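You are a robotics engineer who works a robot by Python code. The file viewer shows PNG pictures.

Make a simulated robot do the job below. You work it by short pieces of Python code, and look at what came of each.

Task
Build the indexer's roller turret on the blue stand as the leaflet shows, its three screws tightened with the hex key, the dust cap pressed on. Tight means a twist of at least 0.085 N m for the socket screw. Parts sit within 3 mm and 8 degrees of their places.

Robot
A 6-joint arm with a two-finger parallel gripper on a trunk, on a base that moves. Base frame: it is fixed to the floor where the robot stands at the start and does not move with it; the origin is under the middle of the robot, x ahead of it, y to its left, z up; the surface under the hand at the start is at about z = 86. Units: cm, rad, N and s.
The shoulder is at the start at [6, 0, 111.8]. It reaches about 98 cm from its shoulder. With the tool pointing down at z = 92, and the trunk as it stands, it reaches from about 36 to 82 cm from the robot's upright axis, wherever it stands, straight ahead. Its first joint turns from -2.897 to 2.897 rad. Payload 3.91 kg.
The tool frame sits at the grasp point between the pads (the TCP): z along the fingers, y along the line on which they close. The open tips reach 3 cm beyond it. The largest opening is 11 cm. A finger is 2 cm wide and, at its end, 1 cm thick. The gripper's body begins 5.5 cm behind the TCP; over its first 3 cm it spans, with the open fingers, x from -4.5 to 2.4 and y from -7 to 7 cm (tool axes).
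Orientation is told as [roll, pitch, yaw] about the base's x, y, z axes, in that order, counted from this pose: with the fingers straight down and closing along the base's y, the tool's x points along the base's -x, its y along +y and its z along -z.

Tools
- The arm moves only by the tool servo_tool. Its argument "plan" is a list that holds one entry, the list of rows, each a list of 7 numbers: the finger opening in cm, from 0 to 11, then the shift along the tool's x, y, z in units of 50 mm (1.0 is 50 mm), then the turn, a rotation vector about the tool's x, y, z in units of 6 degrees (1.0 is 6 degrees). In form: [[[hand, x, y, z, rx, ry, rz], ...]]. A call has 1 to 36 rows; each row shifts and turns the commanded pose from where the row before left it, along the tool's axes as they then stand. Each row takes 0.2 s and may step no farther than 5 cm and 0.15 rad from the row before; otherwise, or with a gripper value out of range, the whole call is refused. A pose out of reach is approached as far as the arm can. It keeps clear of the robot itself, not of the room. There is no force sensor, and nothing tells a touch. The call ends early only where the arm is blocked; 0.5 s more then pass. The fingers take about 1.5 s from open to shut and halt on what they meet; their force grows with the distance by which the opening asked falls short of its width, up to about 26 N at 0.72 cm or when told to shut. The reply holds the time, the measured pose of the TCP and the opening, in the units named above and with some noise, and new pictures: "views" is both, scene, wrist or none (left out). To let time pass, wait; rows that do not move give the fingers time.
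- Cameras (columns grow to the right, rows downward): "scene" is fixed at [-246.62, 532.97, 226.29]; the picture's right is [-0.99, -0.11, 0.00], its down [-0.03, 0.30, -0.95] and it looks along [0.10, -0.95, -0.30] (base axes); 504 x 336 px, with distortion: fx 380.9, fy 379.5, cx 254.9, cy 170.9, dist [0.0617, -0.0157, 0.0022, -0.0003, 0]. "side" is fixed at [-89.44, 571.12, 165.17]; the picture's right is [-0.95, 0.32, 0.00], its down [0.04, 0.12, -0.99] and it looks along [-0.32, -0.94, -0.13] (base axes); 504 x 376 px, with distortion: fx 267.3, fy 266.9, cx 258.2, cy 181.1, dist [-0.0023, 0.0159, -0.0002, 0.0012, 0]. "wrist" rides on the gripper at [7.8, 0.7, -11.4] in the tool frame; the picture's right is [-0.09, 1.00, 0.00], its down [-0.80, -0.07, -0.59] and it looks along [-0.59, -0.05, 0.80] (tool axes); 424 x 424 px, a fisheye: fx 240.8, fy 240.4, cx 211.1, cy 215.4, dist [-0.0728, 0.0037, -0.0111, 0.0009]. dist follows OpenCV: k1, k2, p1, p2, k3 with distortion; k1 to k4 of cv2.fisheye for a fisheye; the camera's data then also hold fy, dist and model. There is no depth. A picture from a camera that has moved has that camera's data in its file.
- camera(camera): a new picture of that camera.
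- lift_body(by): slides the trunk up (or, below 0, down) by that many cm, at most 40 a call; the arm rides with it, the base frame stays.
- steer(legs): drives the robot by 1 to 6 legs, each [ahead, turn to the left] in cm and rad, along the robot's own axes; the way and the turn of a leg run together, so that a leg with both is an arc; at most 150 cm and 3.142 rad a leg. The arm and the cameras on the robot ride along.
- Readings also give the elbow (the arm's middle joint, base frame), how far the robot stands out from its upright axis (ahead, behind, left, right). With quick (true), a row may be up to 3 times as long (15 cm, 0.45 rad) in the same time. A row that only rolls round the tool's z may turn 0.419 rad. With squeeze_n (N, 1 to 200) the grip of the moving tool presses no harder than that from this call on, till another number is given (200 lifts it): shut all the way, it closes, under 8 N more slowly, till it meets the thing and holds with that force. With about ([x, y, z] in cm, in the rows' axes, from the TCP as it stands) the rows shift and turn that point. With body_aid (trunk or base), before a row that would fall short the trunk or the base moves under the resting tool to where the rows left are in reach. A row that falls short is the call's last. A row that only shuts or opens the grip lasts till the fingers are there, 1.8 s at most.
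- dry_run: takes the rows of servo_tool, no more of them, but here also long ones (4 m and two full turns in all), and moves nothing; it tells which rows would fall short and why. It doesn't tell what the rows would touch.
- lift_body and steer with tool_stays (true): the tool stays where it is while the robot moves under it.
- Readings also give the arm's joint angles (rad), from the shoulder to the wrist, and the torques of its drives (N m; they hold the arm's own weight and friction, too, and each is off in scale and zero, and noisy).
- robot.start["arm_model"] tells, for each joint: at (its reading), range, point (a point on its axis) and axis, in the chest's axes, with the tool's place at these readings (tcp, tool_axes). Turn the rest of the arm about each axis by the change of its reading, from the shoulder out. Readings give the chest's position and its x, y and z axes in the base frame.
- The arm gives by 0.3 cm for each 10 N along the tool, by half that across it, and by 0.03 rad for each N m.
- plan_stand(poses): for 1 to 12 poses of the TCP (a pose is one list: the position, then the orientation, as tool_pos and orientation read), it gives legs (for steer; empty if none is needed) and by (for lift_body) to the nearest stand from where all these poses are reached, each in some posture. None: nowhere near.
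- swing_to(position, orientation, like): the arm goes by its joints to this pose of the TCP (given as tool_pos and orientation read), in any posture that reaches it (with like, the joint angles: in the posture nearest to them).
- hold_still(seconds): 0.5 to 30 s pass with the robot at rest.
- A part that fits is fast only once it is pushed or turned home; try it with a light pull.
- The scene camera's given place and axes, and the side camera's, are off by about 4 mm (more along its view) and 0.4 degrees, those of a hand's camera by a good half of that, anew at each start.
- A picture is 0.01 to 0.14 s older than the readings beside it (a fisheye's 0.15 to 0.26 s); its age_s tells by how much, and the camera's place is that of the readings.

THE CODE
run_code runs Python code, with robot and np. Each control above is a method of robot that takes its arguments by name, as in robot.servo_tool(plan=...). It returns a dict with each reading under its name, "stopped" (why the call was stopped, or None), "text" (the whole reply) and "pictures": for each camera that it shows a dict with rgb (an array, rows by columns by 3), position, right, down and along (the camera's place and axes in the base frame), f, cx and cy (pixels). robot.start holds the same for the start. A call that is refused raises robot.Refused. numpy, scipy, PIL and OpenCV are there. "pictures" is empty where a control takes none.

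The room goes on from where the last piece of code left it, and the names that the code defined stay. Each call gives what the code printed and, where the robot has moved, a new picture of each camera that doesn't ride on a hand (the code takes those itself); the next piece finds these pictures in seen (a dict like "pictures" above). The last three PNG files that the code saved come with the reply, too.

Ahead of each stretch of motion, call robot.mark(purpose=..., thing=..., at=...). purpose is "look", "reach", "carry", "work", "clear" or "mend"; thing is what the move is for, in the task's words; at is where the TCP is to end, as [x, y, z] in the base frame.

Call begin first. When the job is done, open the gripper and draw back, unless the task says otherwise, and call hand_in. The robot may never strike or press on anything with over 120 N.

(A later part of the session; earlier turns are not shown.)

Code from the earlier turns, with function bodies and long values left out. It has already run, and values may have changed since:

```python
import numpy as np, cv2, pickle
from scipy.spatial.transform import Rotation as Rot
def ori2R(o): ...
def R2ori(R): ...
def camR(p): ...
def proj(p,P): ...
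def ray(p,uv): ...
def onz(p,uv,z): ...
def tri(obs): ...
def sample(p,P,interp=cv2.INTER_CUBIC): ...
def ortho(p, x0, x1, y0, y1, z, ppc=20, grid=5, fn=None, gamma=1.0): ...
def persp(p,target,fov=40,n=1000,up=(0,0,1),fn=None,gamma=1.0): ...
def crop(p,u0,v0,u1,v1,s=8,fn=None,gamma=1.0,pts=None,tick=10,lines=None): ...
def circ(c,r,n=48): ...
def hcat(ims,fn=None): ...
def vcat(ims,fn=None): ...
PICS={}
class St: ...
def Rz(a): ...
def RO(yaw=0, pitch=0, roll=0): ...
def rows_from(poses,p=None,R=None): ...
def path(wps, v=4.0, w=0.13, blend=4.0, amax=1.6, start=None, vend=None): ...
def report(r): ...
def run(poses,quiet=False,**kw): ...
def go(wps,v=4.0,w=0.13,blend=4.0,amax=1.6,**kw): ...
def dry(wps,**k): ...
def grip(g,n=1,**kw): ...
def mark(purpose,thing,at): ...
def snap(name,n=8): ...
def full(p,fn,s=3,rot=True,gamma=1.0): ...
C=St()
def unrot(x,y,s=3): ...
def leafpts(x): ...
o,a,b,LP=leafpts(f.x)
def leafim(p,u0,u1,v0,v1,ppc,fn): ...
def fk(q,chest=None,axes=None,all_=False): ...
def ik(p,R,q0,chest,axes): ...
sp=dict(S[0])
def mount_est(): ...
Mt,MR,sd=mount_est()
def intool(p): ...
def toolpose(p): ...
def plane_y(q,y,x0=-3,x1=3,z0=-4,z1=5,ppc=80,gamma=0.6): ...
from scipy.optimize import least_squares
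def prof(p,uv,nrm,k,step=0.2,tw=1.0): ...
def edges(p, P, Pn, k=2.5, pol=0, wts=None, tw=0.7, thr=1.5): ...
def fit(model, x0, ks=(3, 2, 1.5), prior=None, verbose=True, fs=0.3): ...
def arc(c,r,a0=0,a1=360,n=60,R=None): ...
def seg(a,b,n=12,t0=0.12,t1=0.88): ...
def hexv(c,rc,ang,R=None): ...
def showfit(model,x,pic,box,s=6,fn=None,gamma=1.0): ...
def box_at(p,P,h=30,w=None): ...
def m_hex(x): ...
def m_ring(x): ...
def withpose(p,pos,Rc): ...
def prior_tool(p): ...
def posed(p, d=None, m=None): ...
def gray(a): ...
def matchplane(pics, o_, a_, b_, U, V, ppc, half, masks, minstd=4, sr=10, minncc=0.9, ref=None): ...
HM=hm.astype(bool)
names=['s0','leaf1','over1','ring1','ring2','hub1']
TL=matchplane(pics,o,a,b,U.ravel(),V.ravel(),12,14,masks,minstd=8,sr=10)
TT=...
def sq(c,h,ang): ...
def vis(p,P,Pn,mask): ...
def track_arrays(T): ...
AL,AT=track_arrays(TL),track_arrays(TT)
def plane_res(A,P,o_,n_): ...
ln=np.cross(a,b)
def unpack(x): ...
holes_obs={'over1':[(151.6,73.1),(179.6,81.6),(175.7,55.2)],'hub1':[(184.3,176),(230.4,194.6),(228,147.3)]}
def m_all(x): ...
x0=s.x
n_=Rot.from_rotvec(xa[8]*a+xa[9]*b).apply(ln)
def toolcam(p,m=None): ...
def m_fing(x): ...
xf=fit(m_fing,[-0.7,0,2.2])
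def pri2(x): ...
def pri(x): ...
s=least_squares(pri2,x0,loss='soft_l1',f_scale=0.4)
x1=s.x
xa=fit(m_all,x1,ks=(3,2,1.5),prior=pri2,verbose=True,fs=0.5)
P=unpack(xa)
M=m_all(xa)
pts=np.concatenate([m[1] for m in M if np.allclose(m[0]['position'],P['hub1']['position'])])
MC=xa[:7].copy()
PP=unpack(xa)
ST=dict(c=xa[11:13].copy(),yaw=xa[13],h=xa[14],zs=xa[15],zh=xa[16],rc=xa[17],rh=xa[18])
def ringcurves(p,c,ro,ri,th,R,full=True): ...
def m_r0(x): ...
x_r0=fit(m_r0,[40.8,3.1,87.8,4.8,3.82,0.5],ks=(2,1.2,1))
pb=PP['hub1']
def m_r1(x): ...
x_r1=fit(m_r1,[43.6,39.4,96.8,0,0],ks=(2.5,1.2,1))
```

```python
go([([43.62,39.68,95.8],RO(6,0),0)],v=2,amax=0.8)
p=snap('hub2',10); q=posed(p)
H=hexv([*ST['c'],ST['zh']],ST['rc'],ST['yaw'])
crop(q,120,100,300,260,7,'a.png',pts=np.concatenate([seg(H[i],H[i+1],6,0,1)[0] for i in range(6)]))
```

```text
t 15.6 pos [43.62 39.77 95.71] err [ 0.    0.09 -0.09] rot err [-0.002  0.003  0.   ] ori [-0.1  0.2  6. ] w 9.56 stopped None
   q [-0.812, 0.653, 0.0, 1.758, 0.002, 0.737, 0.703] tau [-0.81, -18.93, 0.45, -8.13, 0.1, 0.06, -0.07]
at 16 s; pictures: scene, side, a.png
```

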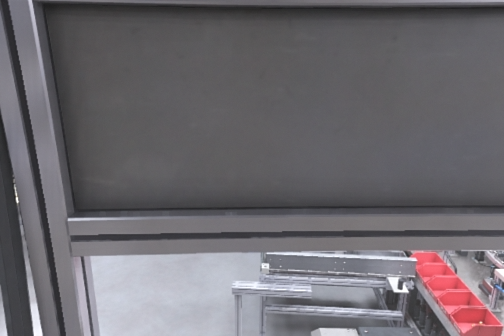

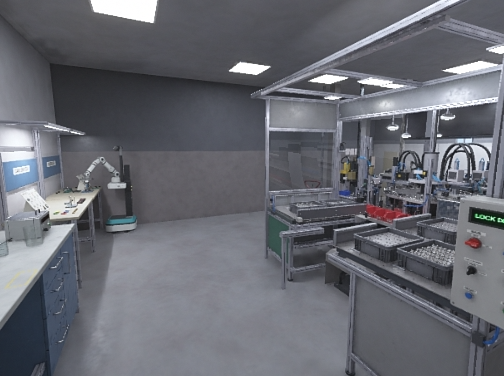

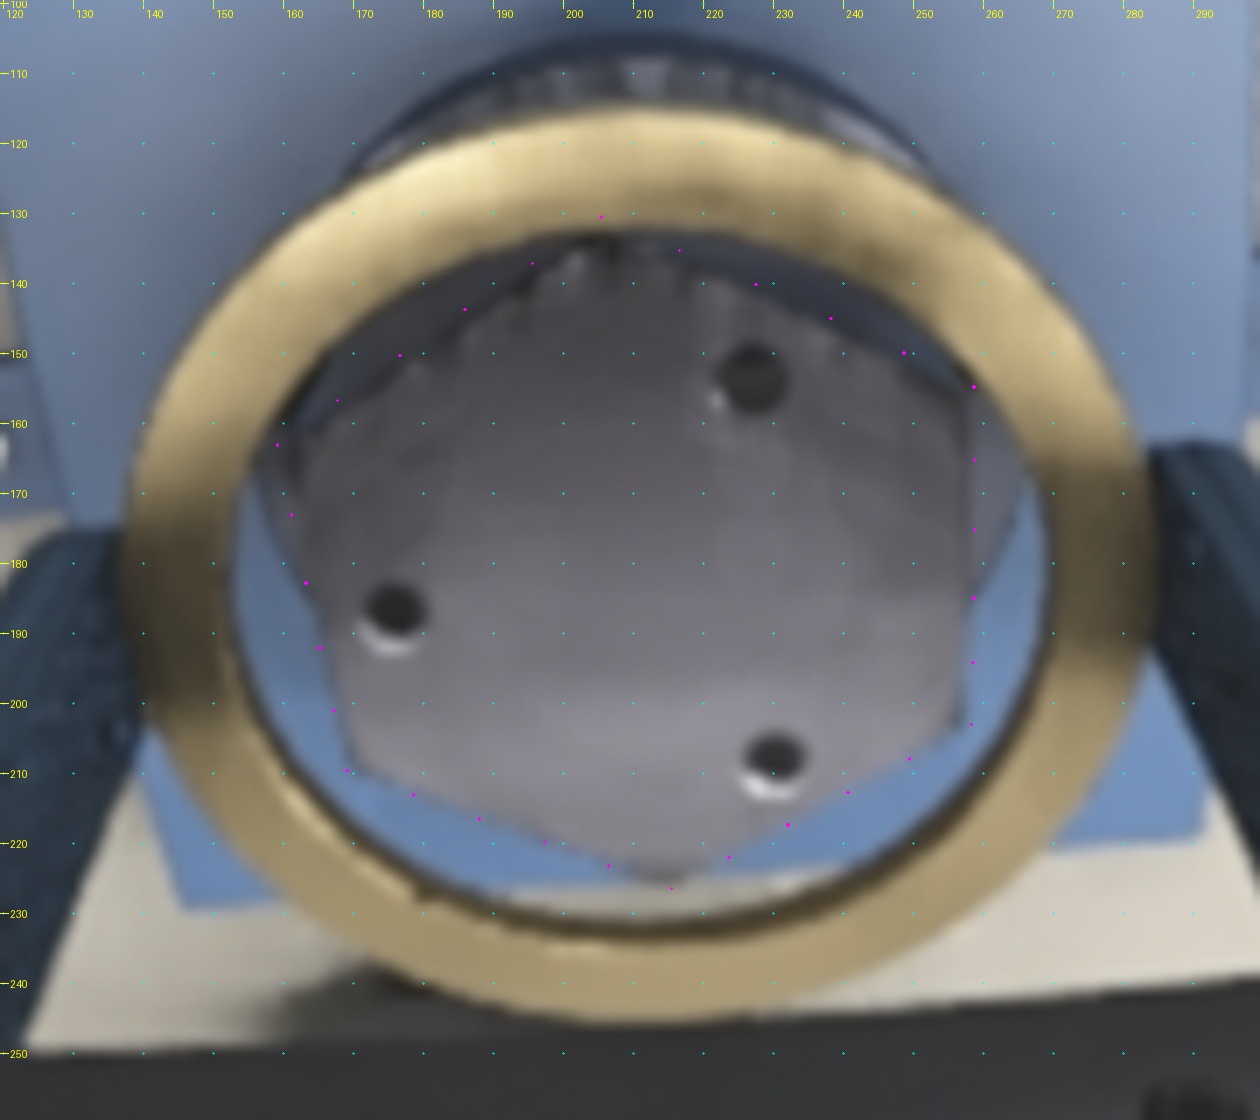

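```python
def stand_edges(q,mask=None,n=24):
    V_=sq([*ST['c'],ST['zs']],ST['h'],ST['yaw']); out=[]
    for i in range(4):
        A,B=seg(V_[i],V_[i+1],n,.04,.96)
        out.append((A,B))
    A=np.concatenate([o_[0] for o_ in out]); B=np.concatenate([o_[1] for o_ in out])
    return A,B
def dprior(d,st=0.12,sr=0.003): return 0.3*np.r_[d[:3]/st,d[3:6]/sr]
p=PICS['hub2']; q0=posed(p)
mk=HM.copy(); ringm=np.zeros((424,424),np.uint8)
tc=toolcam(p); uv=proj(tc,circ([-0.545,0,2.2],4.3)); cv2.polylines(ringm,[uv.round().astype(np.int32)],True,1,24); mk&=ringm==0
A,B=stand_edges(q0); ok=vis(q0,A,B,mk)&(np.abs((A-np.r_[ST['c'],0])@Rz(np.radians(ST['yaw'])))[:,0]>1.6); A,B=A[ok],B[ok]
def m_l(x):
    q=posed(p,x[:6]); H=hexv([*ST['c'],ST['zh']-x[7]],x[6],ST['yaw'])
    return [(q,A,B,dict(wts=(-1,0,1)))]+[(q,*seg(H[i],H[i+1]),{}) for i in (0,1,4,5)]
xl=fit(m_l,[0,0,0,0,0,0,3.66,0.1],ks=(2.5,1.5),prior=lambda x:np.r_[dprior(x),(x[7]-0.1)*2])
q=posed(p,xl[:6]); PP['hub2']=q
print('tool',q['tp'],'ring centre',q['tp']+q['tR']@[-0.545,0,2.0],'hub',ST['c'])
def m_sh(x):
    c=[*ST['c'],x[0]]; cb=[*ST['c'],ST['zs']]
    return [(PP['over1'],*arc(c,x[1],60,260,40),{}),(PP['hub1'],*arc(c,x[1],60,95,10),{}),(PP['hub1'],*arc(c,x[1],-85,-45,10),{}),(PP['hub1'],*arc(cb,x[1],155,215,20),{}),(q,*arc(cb,x[1],150,220,20),{}),(q,*arc(c,x[1],50,75,8),{}),(q,*arc(c,x[1],-65,-40,8),{})]
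xs=fit(m_sh,[89.2,4.55],ks=(3,2,1.5))
hcat([showfit(m_sh,xs,PP['over1'],(135,30,210,105),7),showfit(m_sh,xs,PP['hub1'],(150,95,280,200),5)],'a.png')
```

```text
fit [-0.105  0.023  0.128 -0.003  0.     0.     3.721  0.041] med|r| 0.077 n 101 sd [0.019 0.011 0.015 0.001 0.002 0.001 0.015 0.033]
tool [43.557 39.688 95.906] ring centre [44.096 39.736 93.905] hub [44.156 39.723]
fit [89.598  4.538] med|r| 0.21 n 107 sd [0.033 0.005]
at 16 s; pictures: a.png
```

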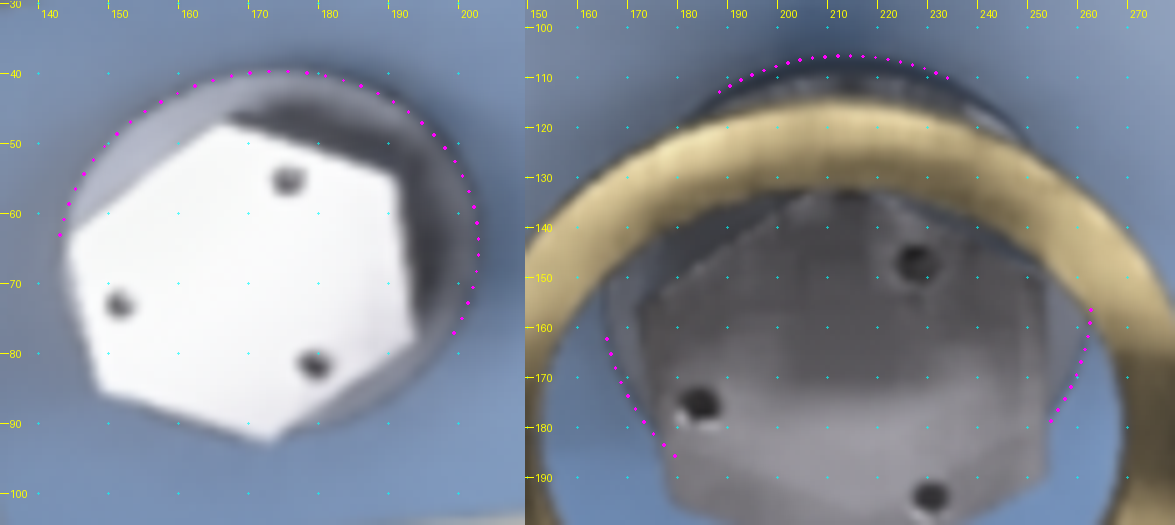

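```python
def ring_in_tool(p,x0=[-0.545,0,2.0,0,0]):
    tc=toolcam(p); Rb=RO(0,0).T
    def m(x):
        R=Rot.from_rotvec([x[3],x[4],0]).as_matrix()@Rb; return ringcurves(tc,x[:3],x_r0[3],x_r0[4],x_r0[5],R)
    return fit(m,x0,ks=(2.5,1.2,1))
ring_in_tool(PICS['hub2'])
go([([43.66,39.67,94.5],RO(6,0),0)],v=0.5,amax=0.4)
p=snap('hub3',8); ring_in_tool(p)
crop(p,120,100,300,260,6,'a.png')
```

```text
fit [-0.513 -0.017  2.064 -0.003 -0.038] med|r| 0.348 n 149 sd [0.012 0.01  0.033 0.005 0.006]
t 16.7 pos [43.81 39.77 94.48] err [ 0.15  0.1  -0.02] rot err [-0.002  0.003  0.   ] ori [-0.1  0.2  6. ] w 9.56 stopped None
   q [-0.81, 0.675, 0.0, 1.759, 0.002, 0.71, 0.703] tau [-1.35, -18.65, 0.43, -8.59, 0.14, 0.4, -0.06]
fit [-0.527 -0.032  2.103 -0.012 -0.052] med|r| 0.414 n 114 sd [0.011 0.011 0.031 0.006 0.006]
at 17 s; pictures: scene, side, a.png
```

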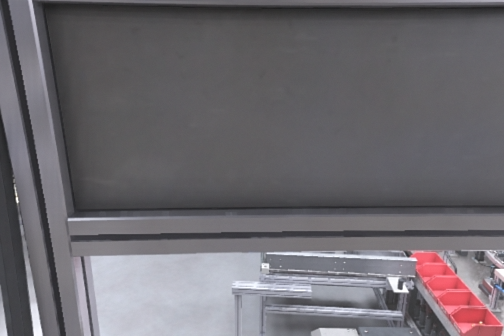

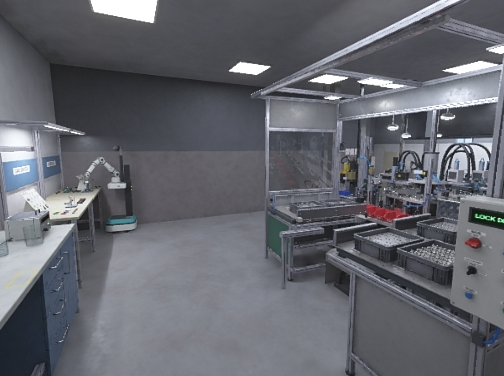

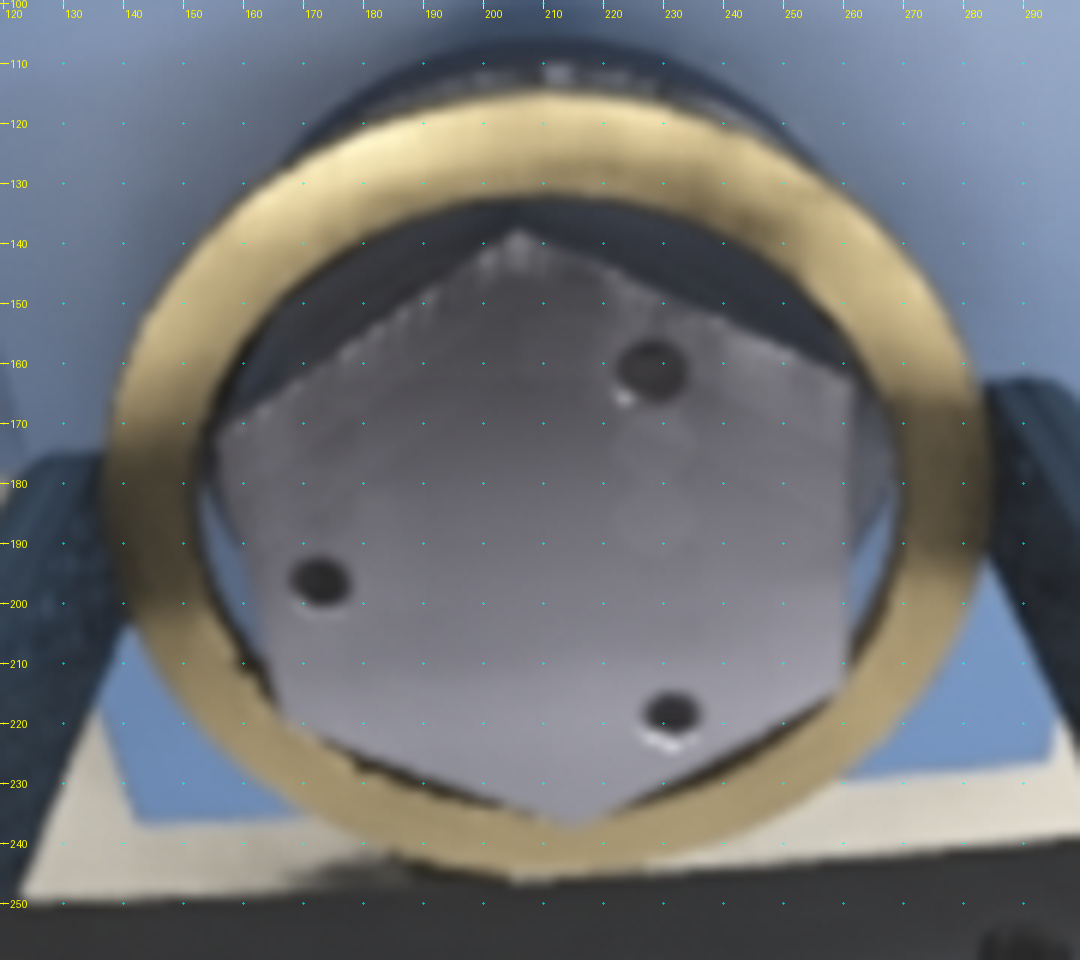

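```python
go([([43.66,39.67,92.05],RO(6,0),0)],v=1.0,amax=0.5)
p=snap('hub4',6)
mark('clear','brass ring',[43.66,39.67,98])
grip(11)
p2=snap('hub5',8)
hcat([crop(p,110,90,310,260,3),crop(p2,110,90,310,260,3)],'a.png')
for X in [[86.9,45.3,87.5],[86.9,35,87.5],[75.5,-15,87.5],[76.5,11,87.5],[78,39,90],[78,20,90],[45.5,-18.5,87.3],[44.15,39.7,93],[85,0,90],[75,0,90]]: print(X,proj(sp,np.array(X,float)))
print(onz(sp,(67,187),91),onz(sp,(67,187),89))
```

```text
t 17.7 pos [43.72 39.67 91.88] err [ 0.06  0.   -0.17] rot err [-0.002  0.003  0.001] ori [-0.1  0.2  6.1] w 9.56 stopped None
   q [-0.812, 0.721, 0.0, 1.761, 0.002, 0.663, 0.705] tau [-0.69, -18.8, 0.71, -8.58, 0.06, 0.28, -0.09]
t 18.5 pos [43.7  39.82 91.98] err [ 0.04  0.15 -0.07] rot err [-0.002 -0.001 -0.001] ori [-0.1 -0.1  6. ] w 11.01 stopped None
   q [-0.813, 0.717, 0.0, 1.765, -0.003, 0.66, 0.709] tau [-0.98, -18.02, 0.8, -8.18, 0.09, 0.28, -0.1]
[86.9, 45.3, 87.5] [ 57.873 192.981]
[86.9, 35, 87.5] [ 60.214 191.992]
[75.5, -15, 87.5] [ 77.361 187.435]
[76.5, 11, 87.5] [ 72.135 189.542]
[78, 39, 90] [ 65.429 190.639]
[78, 20, 90] [ 69.297 188.967]
[45.5, -18.5, 87.3] [ 95.933 186.525]
[44.15, 39.7, 93] [ 88.159 187.977]
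[85, 0, 90] [ 68.564 187.526]
[75, 0, 90] [ 74.975 187.26 ]
[87.769 -1.035 91.   ] [ 92.548 -16.463  89.   ]
at 19 s; pictures: scene, side, a.png
```

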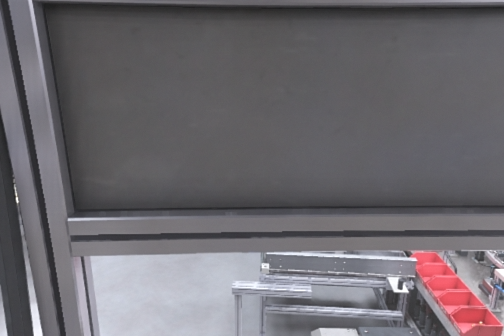

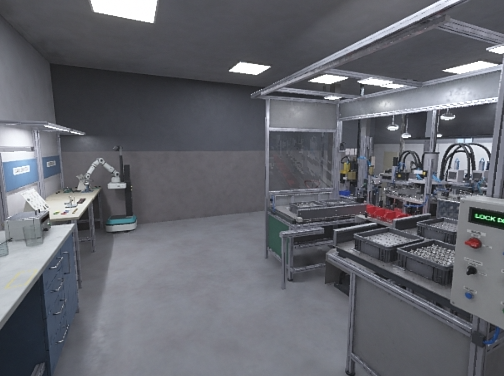

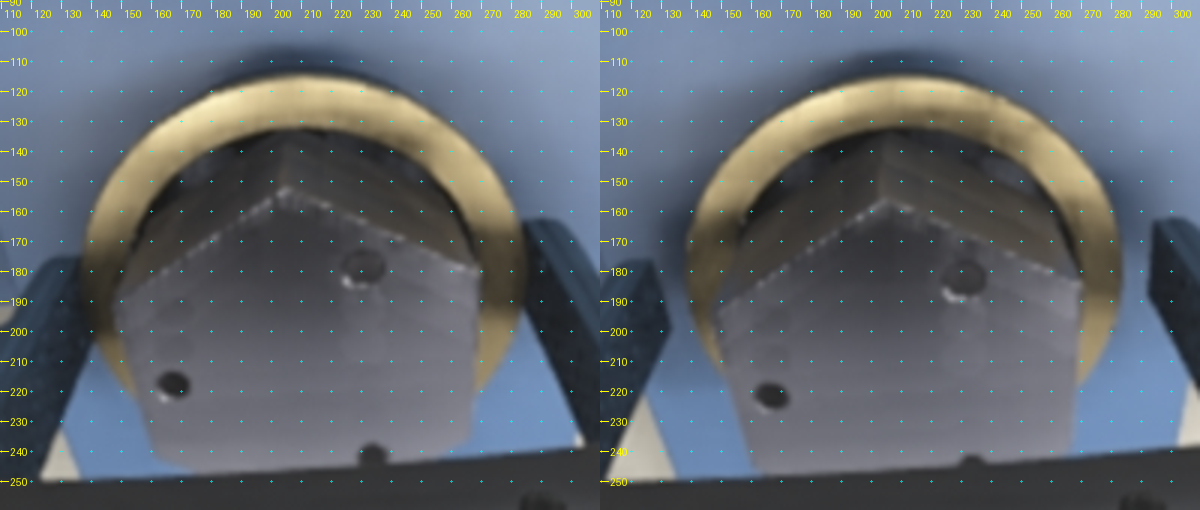

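```python
def go(wps,v=4.0,w=0.13,blend=4.0,amax=1.6,hold=0,**kw):
    ps=path(wps,v,w,blend,amax); return run(ps+[ps[-1]]*hold,**kw)
mark('reach','dark plate with hex bore',[62.8,42.9,91])
go([([43.66,39.67,98],RO(6,0),11),([62,42.6,99],RO(-23.5,0),5.0)],blend=3,hold=2)
p=snap('pl1',10); q=posed(p)
full(p,'a.png')
hcat([ortho(PP['over1'],52,70,29,47,89,ppc=36,grid=1),ortho(q,52,70,29,47,89,ppc=36,grid=1)],'b.png')
```

```text
t 21.0 pos [62.12 42.69 98.87] err [ 0.12  0.09 -0.13] rot err [-0.007  0.003  0.   ] ori [ -0.5   0.  -23.5] w 4.96 stopped None
   q [-0.651, 0.976, 0.0, 1.016, -0.002, 1.155, 1.061] tau [-0.72, -23.08, 0.77, -9.83, 0.08, 0.04, -0.07]
at 21 s; pictures: scene, side, a.png, b.png
```

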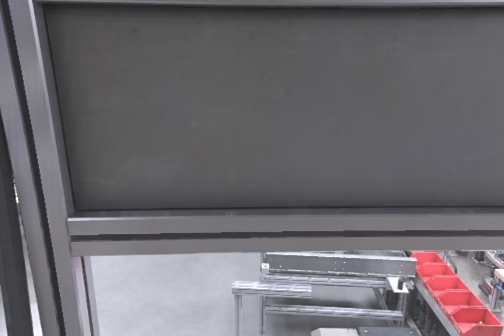

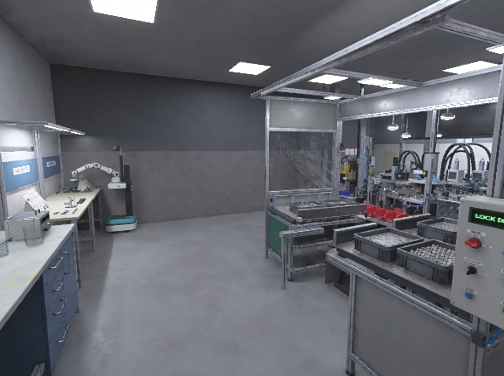

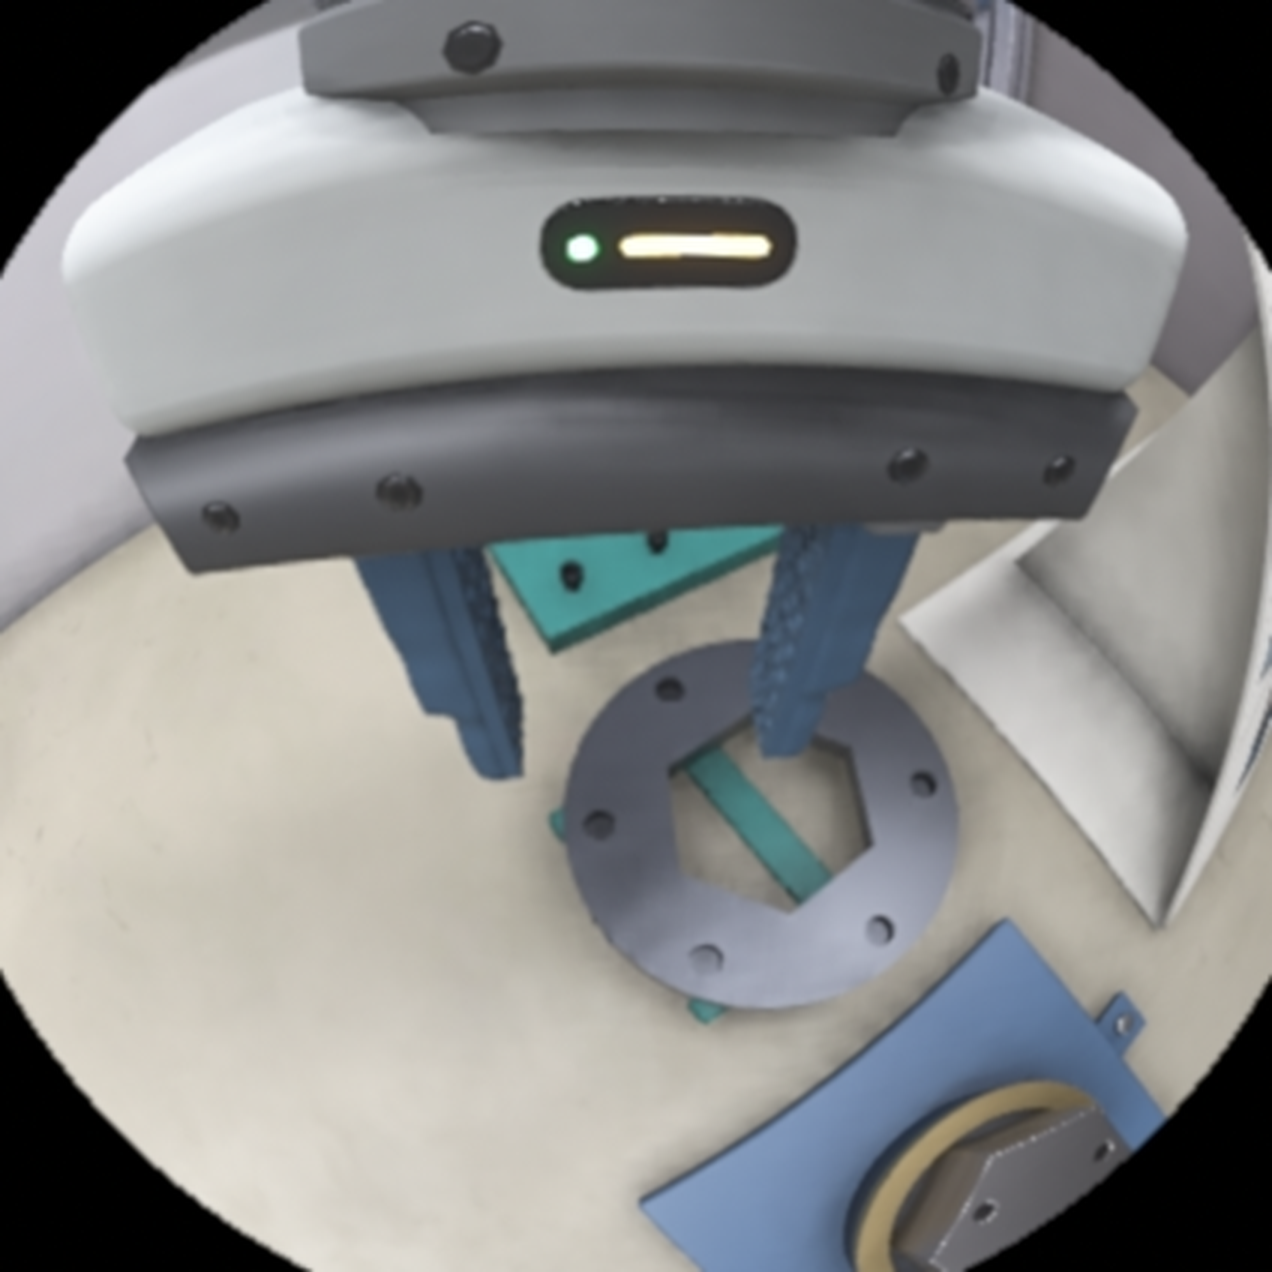

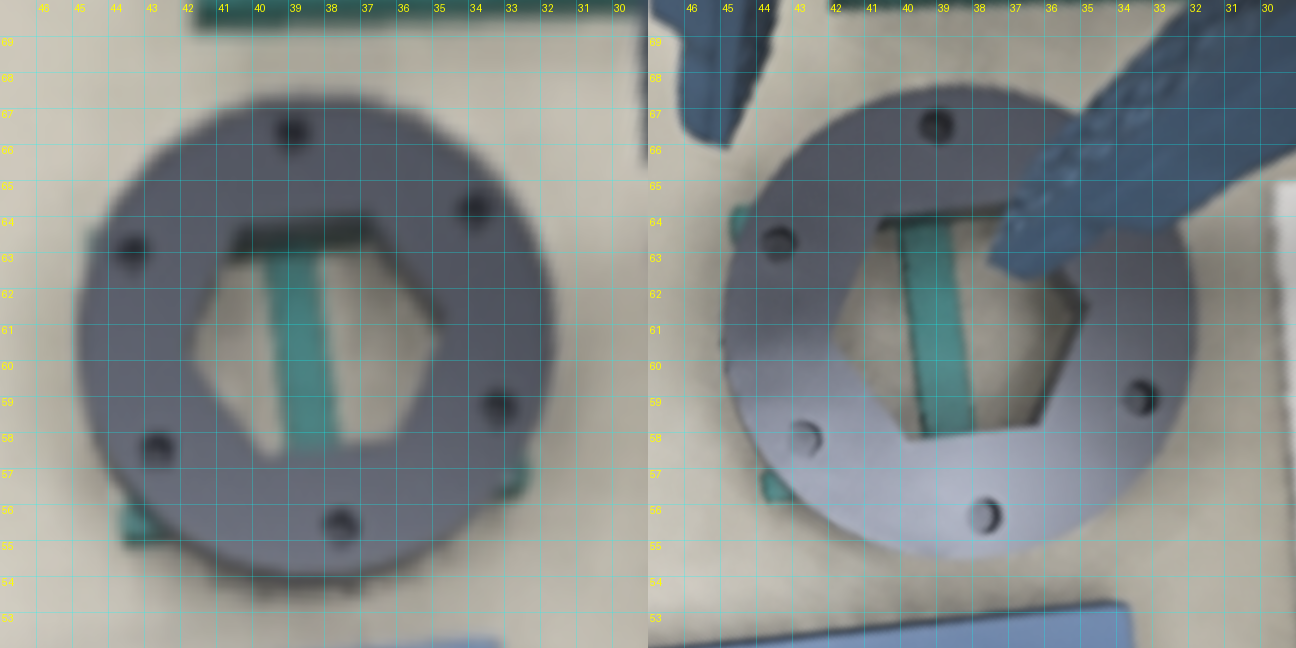

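```python
def hand_mask(p,w):
    tc=toolcam(p); m=np.ones((424,424),np.uint8)
    poly=np.array([unrot(*q) for q in [(300,0),(290,80),(50,240),(110,440),(130,560),(190,590),(400,565),(895,535),(1090,535),(1150,450),(1205,230),(990,80),(990,0)]]).astype(np.int32)
    cv2.fillPoly(m,[poly],0)
    for s_ in (-1,1):
        pts=[[x,s_*(w/2+t),z] for x in (-1.15,1.15) for t,z in [(-.15,2.65),(1.0,2.65),(-.15,-6),(2.2,-6),(2.1,-1.0)]]
        cv2.fillConvexPoly(m,cv2.convexHull(proj(tc,np.array(pts,float)).round().astype(np.int32)),0)
    yy,xx=np.mgrid[:424,:424]; m[np.hypot(xx-211,yy-215)>236]=0
    return m.astype(bool)
p=PICS['pl1']; q0=posed(p); mk=hand_mask(p,5.0)
V_=sq([*ST['c'],ST['zs']],ST['h'],ST['yaw'])
def flt(p,AB,mk,o={}):
    ok=vis(p,AB[0],AB[1],mk); return (p,AB[0][ok],AB[1][ok],o)
def m_l(x):
    q=posed(p,x[:6]); H=hexv([*ST['c'],ST['zh']],ST['rc'],ST['yaw']); o_=dict(wts=(-1,0,1))
    return [(q,*seg(V_[2],V_[3],10,.65,.95),o_),(q,*seg(V_[3],V_[0],20,.05,.95),{}),(q,*seg(V_[0],V_[1],8,.03,.2),{})]
print(proj(q0,np.array([V_[3],V_[0]])),unrot(1006,919),unrot(641,1203))
def plate_curves(p,q0,c,yaw,ro,rc,th,mk,x0,R=np.eye(3),bottom=True):
    # visibility decided from the start values x0=(c,yaw,ro,rc,th)
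    out=[]; c0,yaw0,ro0,rc0,th0=x0; cam=q0['position']
    A0,B0=arc(c0,ro0,0,360,72,R); A,B=arc(c,ro,0,360,72,R)
    facing=((cam-A0)*(A0-c0)).sum(1)/ro0/np.linalg.norm(cam-A0,axis=1)
    ok=vis(q0,A0,B0,mk)&((facing<0)|(facing>0.22)); out.append((p,A[ok],B[ok],{}))
    H0=hexv(c0,rc0,yaw0,R); H=hexv(c,rc,yaw,R); dz=R[:,2]
    for i in range(6):
        A0,B0=seg(H0[i],H0[i+1],10); A,B=seg(H[i],H[i+1],10); nn=c0-(H0[i]+H0[i+1])/2; nn/=np.linalg.norm(nn)
        f=((cam-A0)@nn/np.linalg.norm(cam-A0,axis=1)).mean(); ok=vis(q0,A0,B0,mk)
        if f<0 or f>0.2: out.append((p,A[ok],B[ok],{}))
        if f>0.2 and bottom: out.append((p,A[ok][2:-2]-dz*th,B[ok][2:-2]-dz*th,{}))
    return [o_ for o_ in out if len(o_[1])]
xi=(np.array([61.25,38.3,88.7]),36.5,6.65,3.65,1.0)
mk_o=hand_mask(PICS['over1'],11)
def m_p(x):
    q=posed(p,x[7:13]); q1=posed(PICS['over1'],xa[31:37]+x[13:19])
    return plate_curves(q,q0,x[:3],x[3],x[4],x[5],x[6],mk,xi)+plate_curves(q1,PP['over1'],x[:3],x[3],x[4],x[5],x[6],mk_o,xi)+m_l(x[7:13])
xp=fit(m_p,np.r_[xi[0],xi[1:],np.zeros(12)],ks=(3,2,1.2),prior=lambda x:np.r_[dprior(x[7:13]),dprior(x[13:19],0.03,0.001)])
q=posed(p,xp[7:13]); PP['pl1']=q
M=m_p(xp); pts=np.concatenate([m[1] for m in M if np.allclose(m[0]['position'],q['position'])])
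crop(q,60,10,250,220,6,'a.png',pts=pts,gamma=0.8)
```

```text
[[ 87.114 117.282]
 [210.708  20.662]] [ 88.167 117.167] [209.833  22.5  ]
fit [61.128 38.119 88.486 37.071  6.765  3.719  0.962 -0.092 -0.029  0.038  0.002 -0.001  0.001  0.006  0.     0.007  0.    -0.001 -0.   ] med|r| 0.089 n 269 sd [0.023 0.034 0.094 0.307 0.021 0.013 0.039 0.034 0.046 0.044 0.003 0.003 0.002 0.032 0.025 0.032 0.001 0.002 0.001]
at 21 s; pictures: a.png
```

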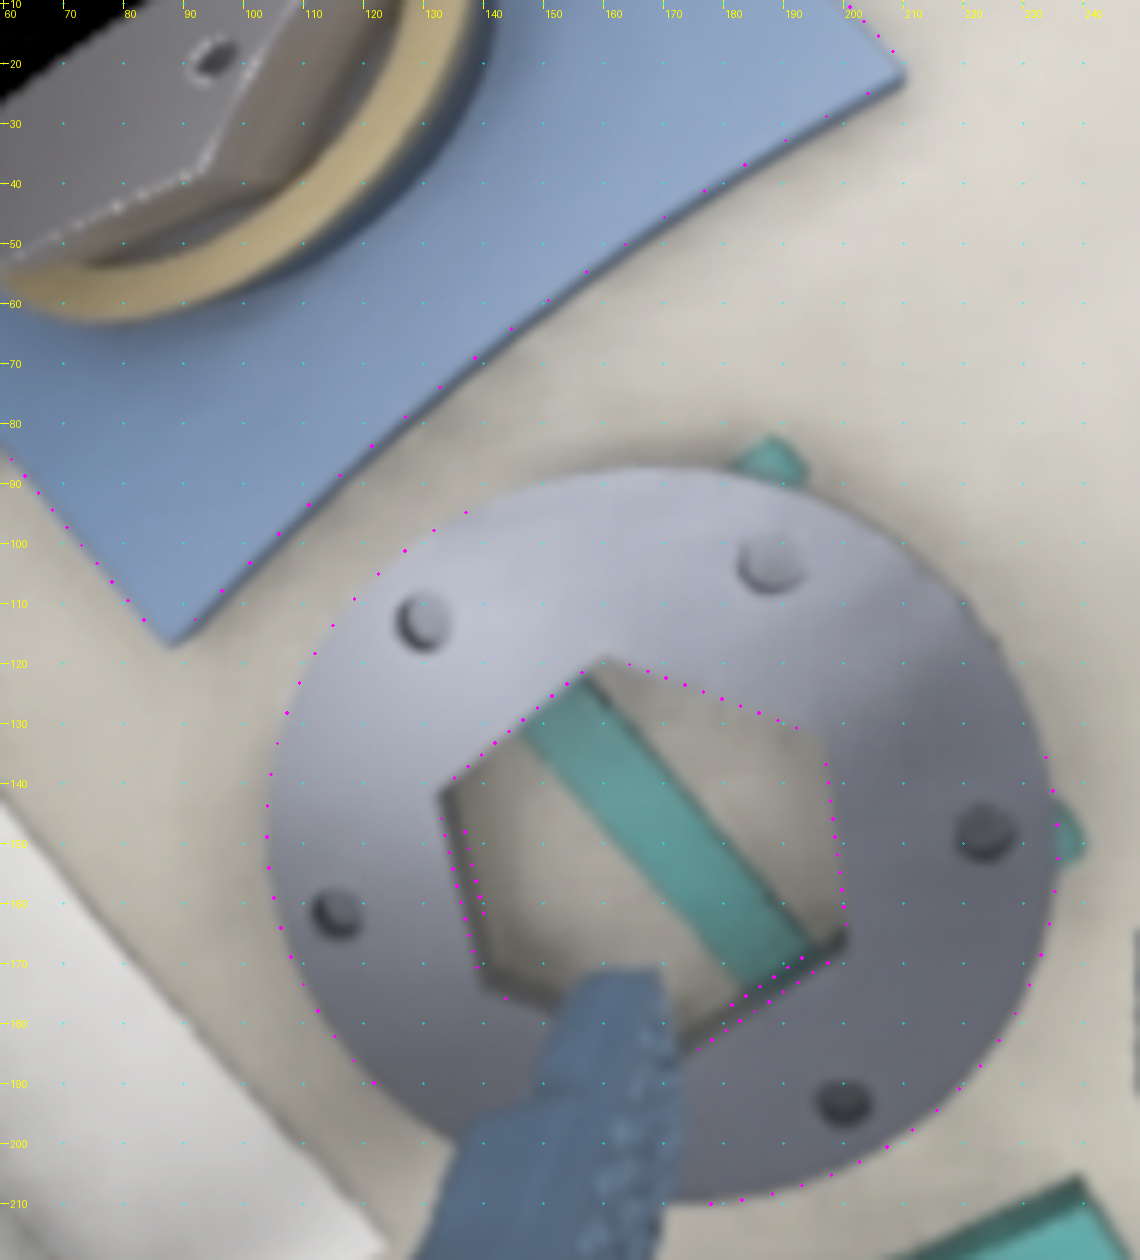

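```python
TIP=2.234+MC[2]
PL=dict(c=xp[:3].copy(),yaw=xp[3],ro=xp[4],rc=xp[5],th=xp[6])
off=q['tp']-p['cp']; print('off',off)
ang=np.radians(PL['yaw']+30); rm=(PL['ro']+PL['rc']*np.cos(np.pi/6))/2
G=np.array([PL['c'][0]+rm*np.cos(ang),PL['c'][1]+rm*np.sin(ang),PL['c'][2]-0.55+TIP])-off*[1,1,0.5]
print(G); Rg=RO(np.degrees(ang)-90,0)
mark('reach','dark plate with hex bore',G)
go([(G+[0,0,3],Rg,4.8),(G,Rg,4.8,1.0)],v=2.5,amax=1.0,blend=1.5,hold=2)
p=snap('pl2',8); q0=posed(p); mk=hand_mask(p,4.8); xi=(PL['c'],PL['yaw'],PL['ro'],PL['rc'],PL['th'])
def m_(x): return plate_curves(posed(p,x),q0,*xi,mk,xi)
d=fit(m_,np.zeros(6),ks=(3,2,1.2),prior=dprior); q=posed(p,d); PP['pl2']=q
print('tool',q['tp'],q['tp']-p['cp'],'plate in tool',q['tR'].T@(PL['c']-q['tp']))
crop(q,30,70,290,270,5,'a.png',pts=np.concatenate([m[1] for m in m_(d)]),gamma=0.8)
```

```text
off [-0.026 -0.002 -0.002]
[63.099 42.719 90.411]
t 23.1 pos [63.3  42.77 90.37] err [ 0.201  0.051 -0.041] rot err [-0.001  0.003 -0.003] ori [ -0.1   0.1 -23.1] w 4.76 stopped None
   q [-0.642, 1.114, 0.0, 0.979, 0.0, 1.051, 1.045] tau [-0.69, -24.18, 0.72, -9.65, 0.09, 0.13, -0.11]
fit [-0.03   0.07  -0.017 -0.    -0.    -0.001] med|r| 0.074 n 81 sd [0.017 0.01  0.017 0.002 0.002 0.003]
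tool [63.173 42.796 90.382] [ 0.074  0.077 -0.028] plate in tool [ 0.045 -5.102  1.905]
at 23 s; pictures: scene, side, a.png
```

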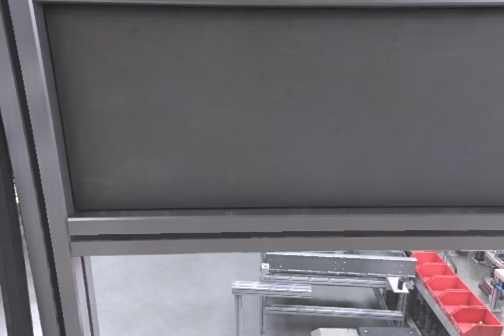

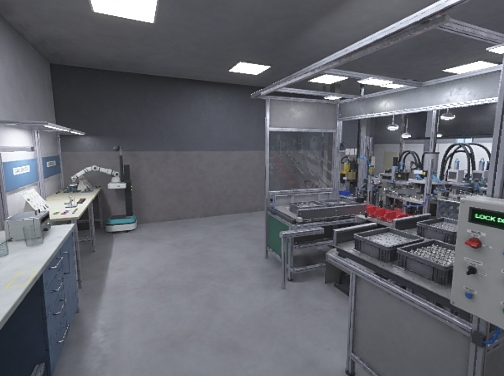

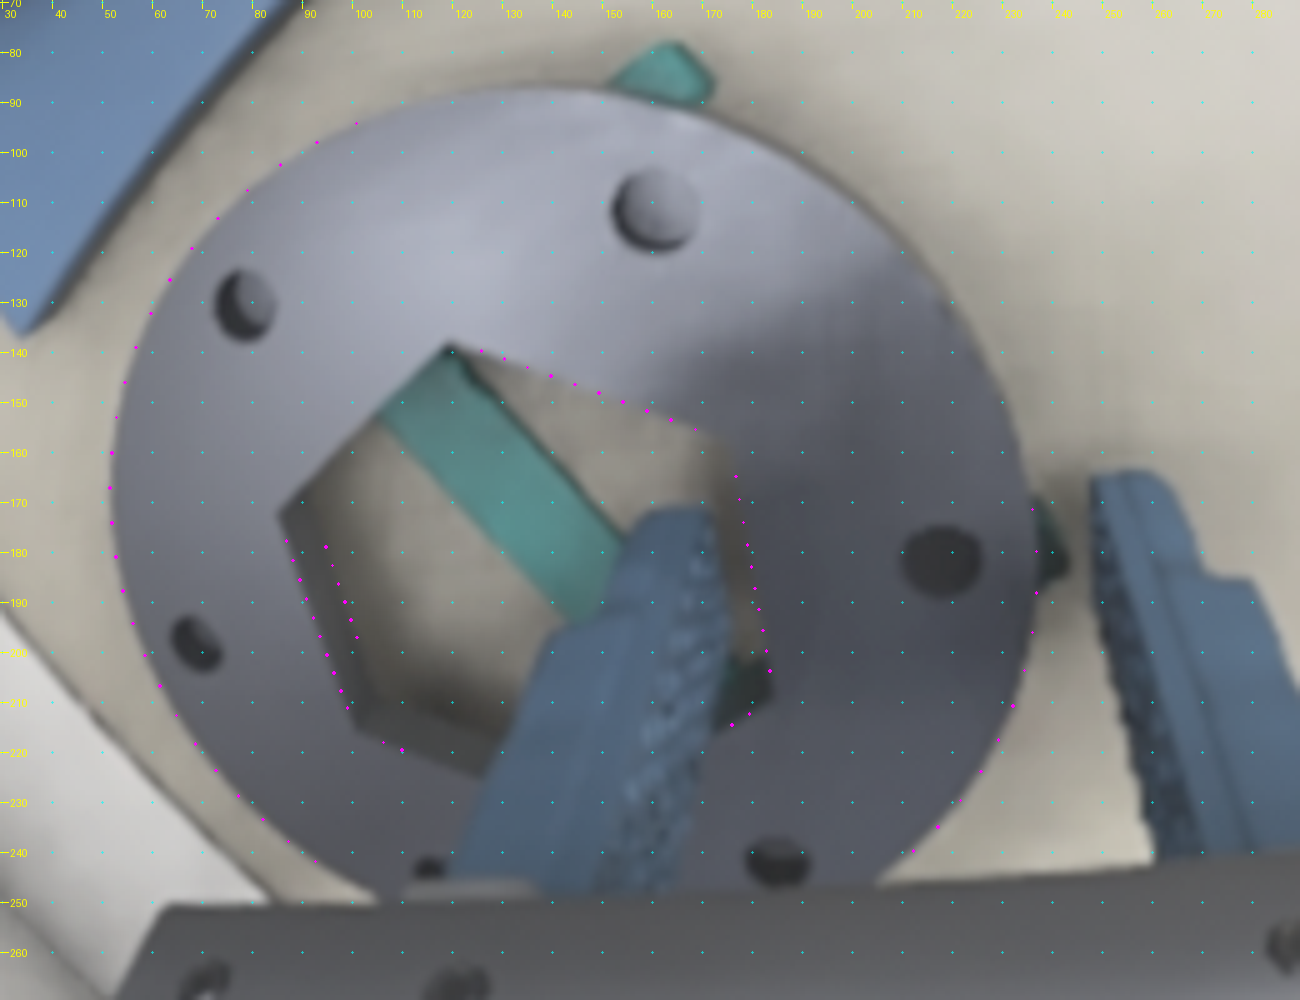

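```python
grip(0)
mark('carry','dark plate with hex bore',[43.6,44.7,95.4])
go([(C.p+[0,0,2.5],None,0)],v=1.0,amax=0.6,hold=2)
p=snap('pl3',8)
Rb=RO(0,0).T
def plate_in_tool(p,x0=(0.045,-5.0,1.9,0,0,0),w=3.5,show=None):
    tc=toolcam(p); mk=hand_mask(p,w); R0_=Rot.from_rotvec(np.array(x0[3:6])).as_matrix()@Rb
    xi=(np.array(x0[:3]),60,PL['ro'],PL['rc'],PL['th'])
    def m(x):
        R=Rot.from_rotvec(x[3:6]).as_matrix()@Rb
        out=[]
        base=plate_curves(tc,tc,xi[0],*xi[1:],mk,xi,R=R0_)
        for p_,A,B,o_ in base:
            f=lambda X:(X-xi[0])@R0_@R.T+x[:3]
            out.append((tc,f(A),f(B),o_))
        for a_ in range(6):
            t=np.radians(30+60*a_); cc=RP*np.array([np.cos(t),np.sin(t),0]); A,B=arc(cc,RH,0,360,16)
            if vis(tc,A@R0_.T+xi[0],None,mk).all(): out.append((tc,A@R.T+x[:3],B@R.T+x[:3],dict(thr=3)))
        return out
    x=fit(m,x0,ks=(4,2,1.2))
    if show: crop(tc,30,70,290,270,5,show,pts=np.concatenate([m_[1] for m_ in m(x)]),gamma=0.8)
    return x
def m_h(x):
    out=[]
    for n in ['pl1','pl2']:
        for a_ in range(6):
            t=np.radians(PL['yaw']+30+60*a_+x[2]); A,B=arc(PL['c']+x[0]*np.array([np.cos(t),np.sin(t),0]),x[1],0,360,16)
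            if vis(PP[n],A,B,hand_mask(PICS[n],4.9)).all(): out.append((PP[n],A,B,dict(thr=3)))
    return out
RP,RH,da=fit(m_h,[5.6,0.47,0],ks=(2,1.2,1))
xt=plate_in_tool(p,show='a.png')
```

```text
t 24.1 pos [63.29 42.79 90.28] err [ 0.191  0.071 -0.131] rot err [-0.003  0.003 -0.003] ori [ -0.2   0.1 -23.1] w 3.53 stopped None
   q [-0.642, 1.115, 0.0, 0.976, 0.0, 1.054, 1.045] tau [-1.33, -23.62, -0.01, -10.46, 0.05, -0.05, -0.04]
t 25.6 pos [63.32 42.78 92.81] err [ 0.221  0.061 -0.101] rot err [ 0.002 -0.002 -0.003] ori [  0.2  -0.1 -23.1] w 3.61 stopped None
   q [-0.642, 1.075, 0.0, 0.986, 0.002, 1.079, 1.045] tau [-1.15, -26.64, 0.46, -13.28, -0.05, 0.14, 0.0]
fit [ 5.582  0.505 -0.033] med|r| 0.157 n 144 sd [0.004 0.003 0.044]
fit [ 0.054 -5.017  2.157 -0.032  0.003 -0.   ] med|r| 0.099 n 135 sd [0.005 0.006 0.01  0.002 0.002 0.001]
at 26 s; pictures: scene, side, a.png
```

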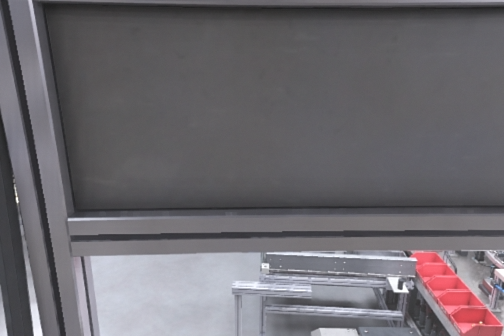

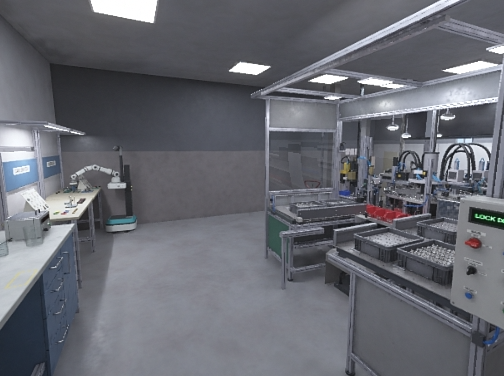

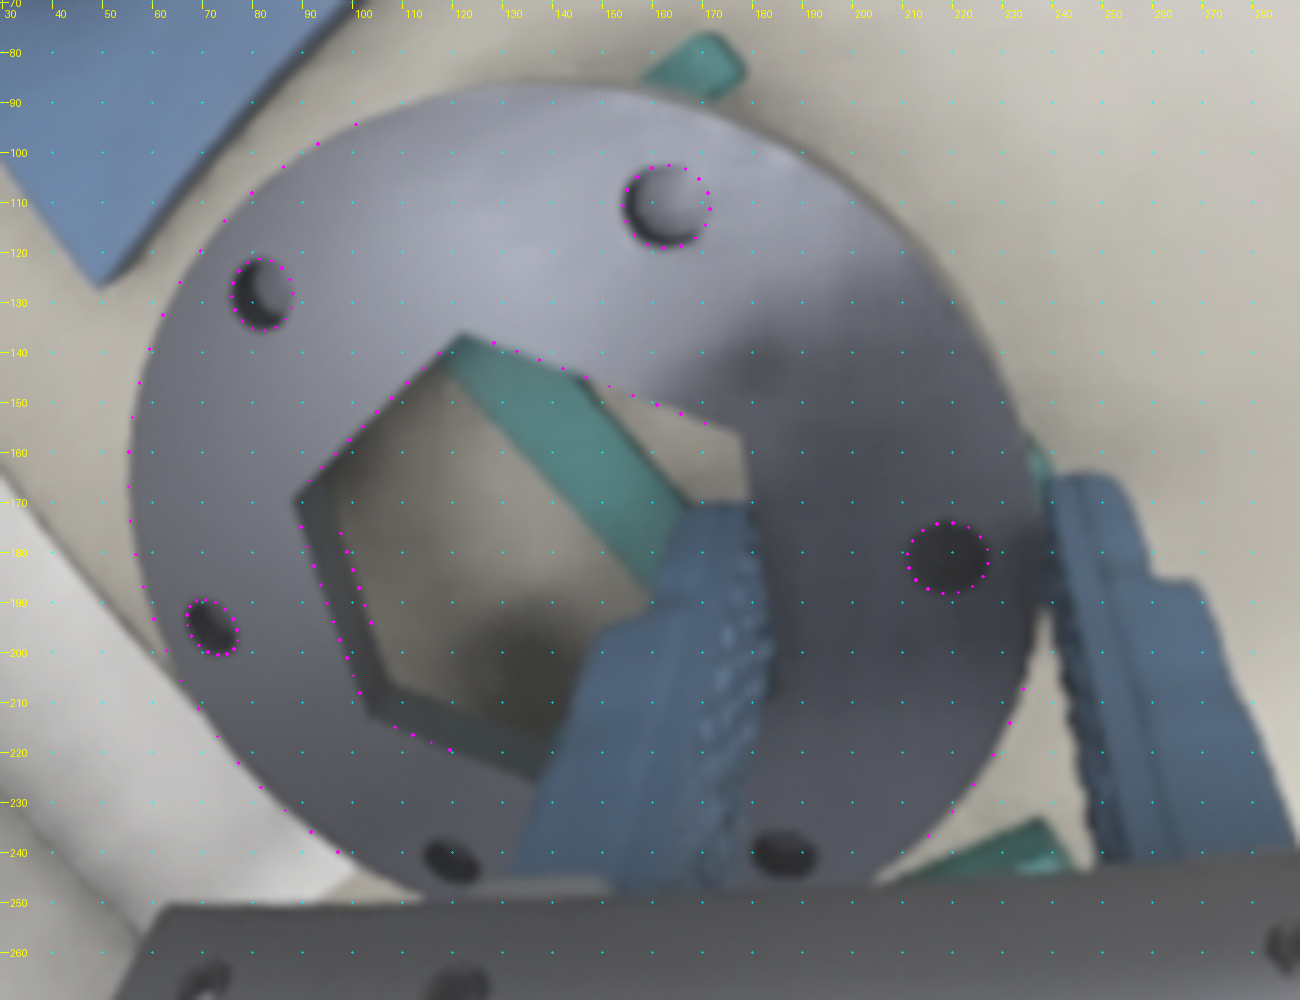

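```python
def tool_for(xt,c,yaw):
    Rp=Rot.from_rotvec(xt[3:6]).as_matrix()@Rb
    R=Rz(np.radians(yaw))@Rp.T; return np.array(c)-R@xt[:3],R
T,Rt=tool_for(xt,[*ST['c'],94.7],ST['yaw']); print(T,np.degrees(R2ori(Rt)))
go([([61,43.2,97.3],Rz(np.radians(-24))@Rt,0),(T+[2,0,0.6],Rt,0),(T,Rt,0)],v=2.5,w=0.08,amax=0.6,blend=3,hold=2)
p=snap('pl4',10)
xt=plate_in_tool(p,xt,show='a.png')
full(p,'b.png')
```

```text
[43.654 44.781 96.698] [-1.807 -0.193  6.208]
t 28.6 pos [43.81 44.86 96.56] err [ 0.156  0.079 -0.138] rot err [-0.002  0.001 -0.003] ori [-1.9 -0.1  6. ] w 0.02 stopped None
   q [-0.878, 0.721, 0.0, 1.593, -0.031, 0.846, 0.794] tau [-0.24, -18.68, 0.44, -9.51, 0.11, 0.31, -0.08]
fit [-0.2   -4.99   2.575  0.07  -0.056 -0.002] med|r| 0.387 n 36 sd [0.024 0.02  0.046 0.007 0.009 0.004]
at 29 s; pictures: scene, side, a.png, b.png
```

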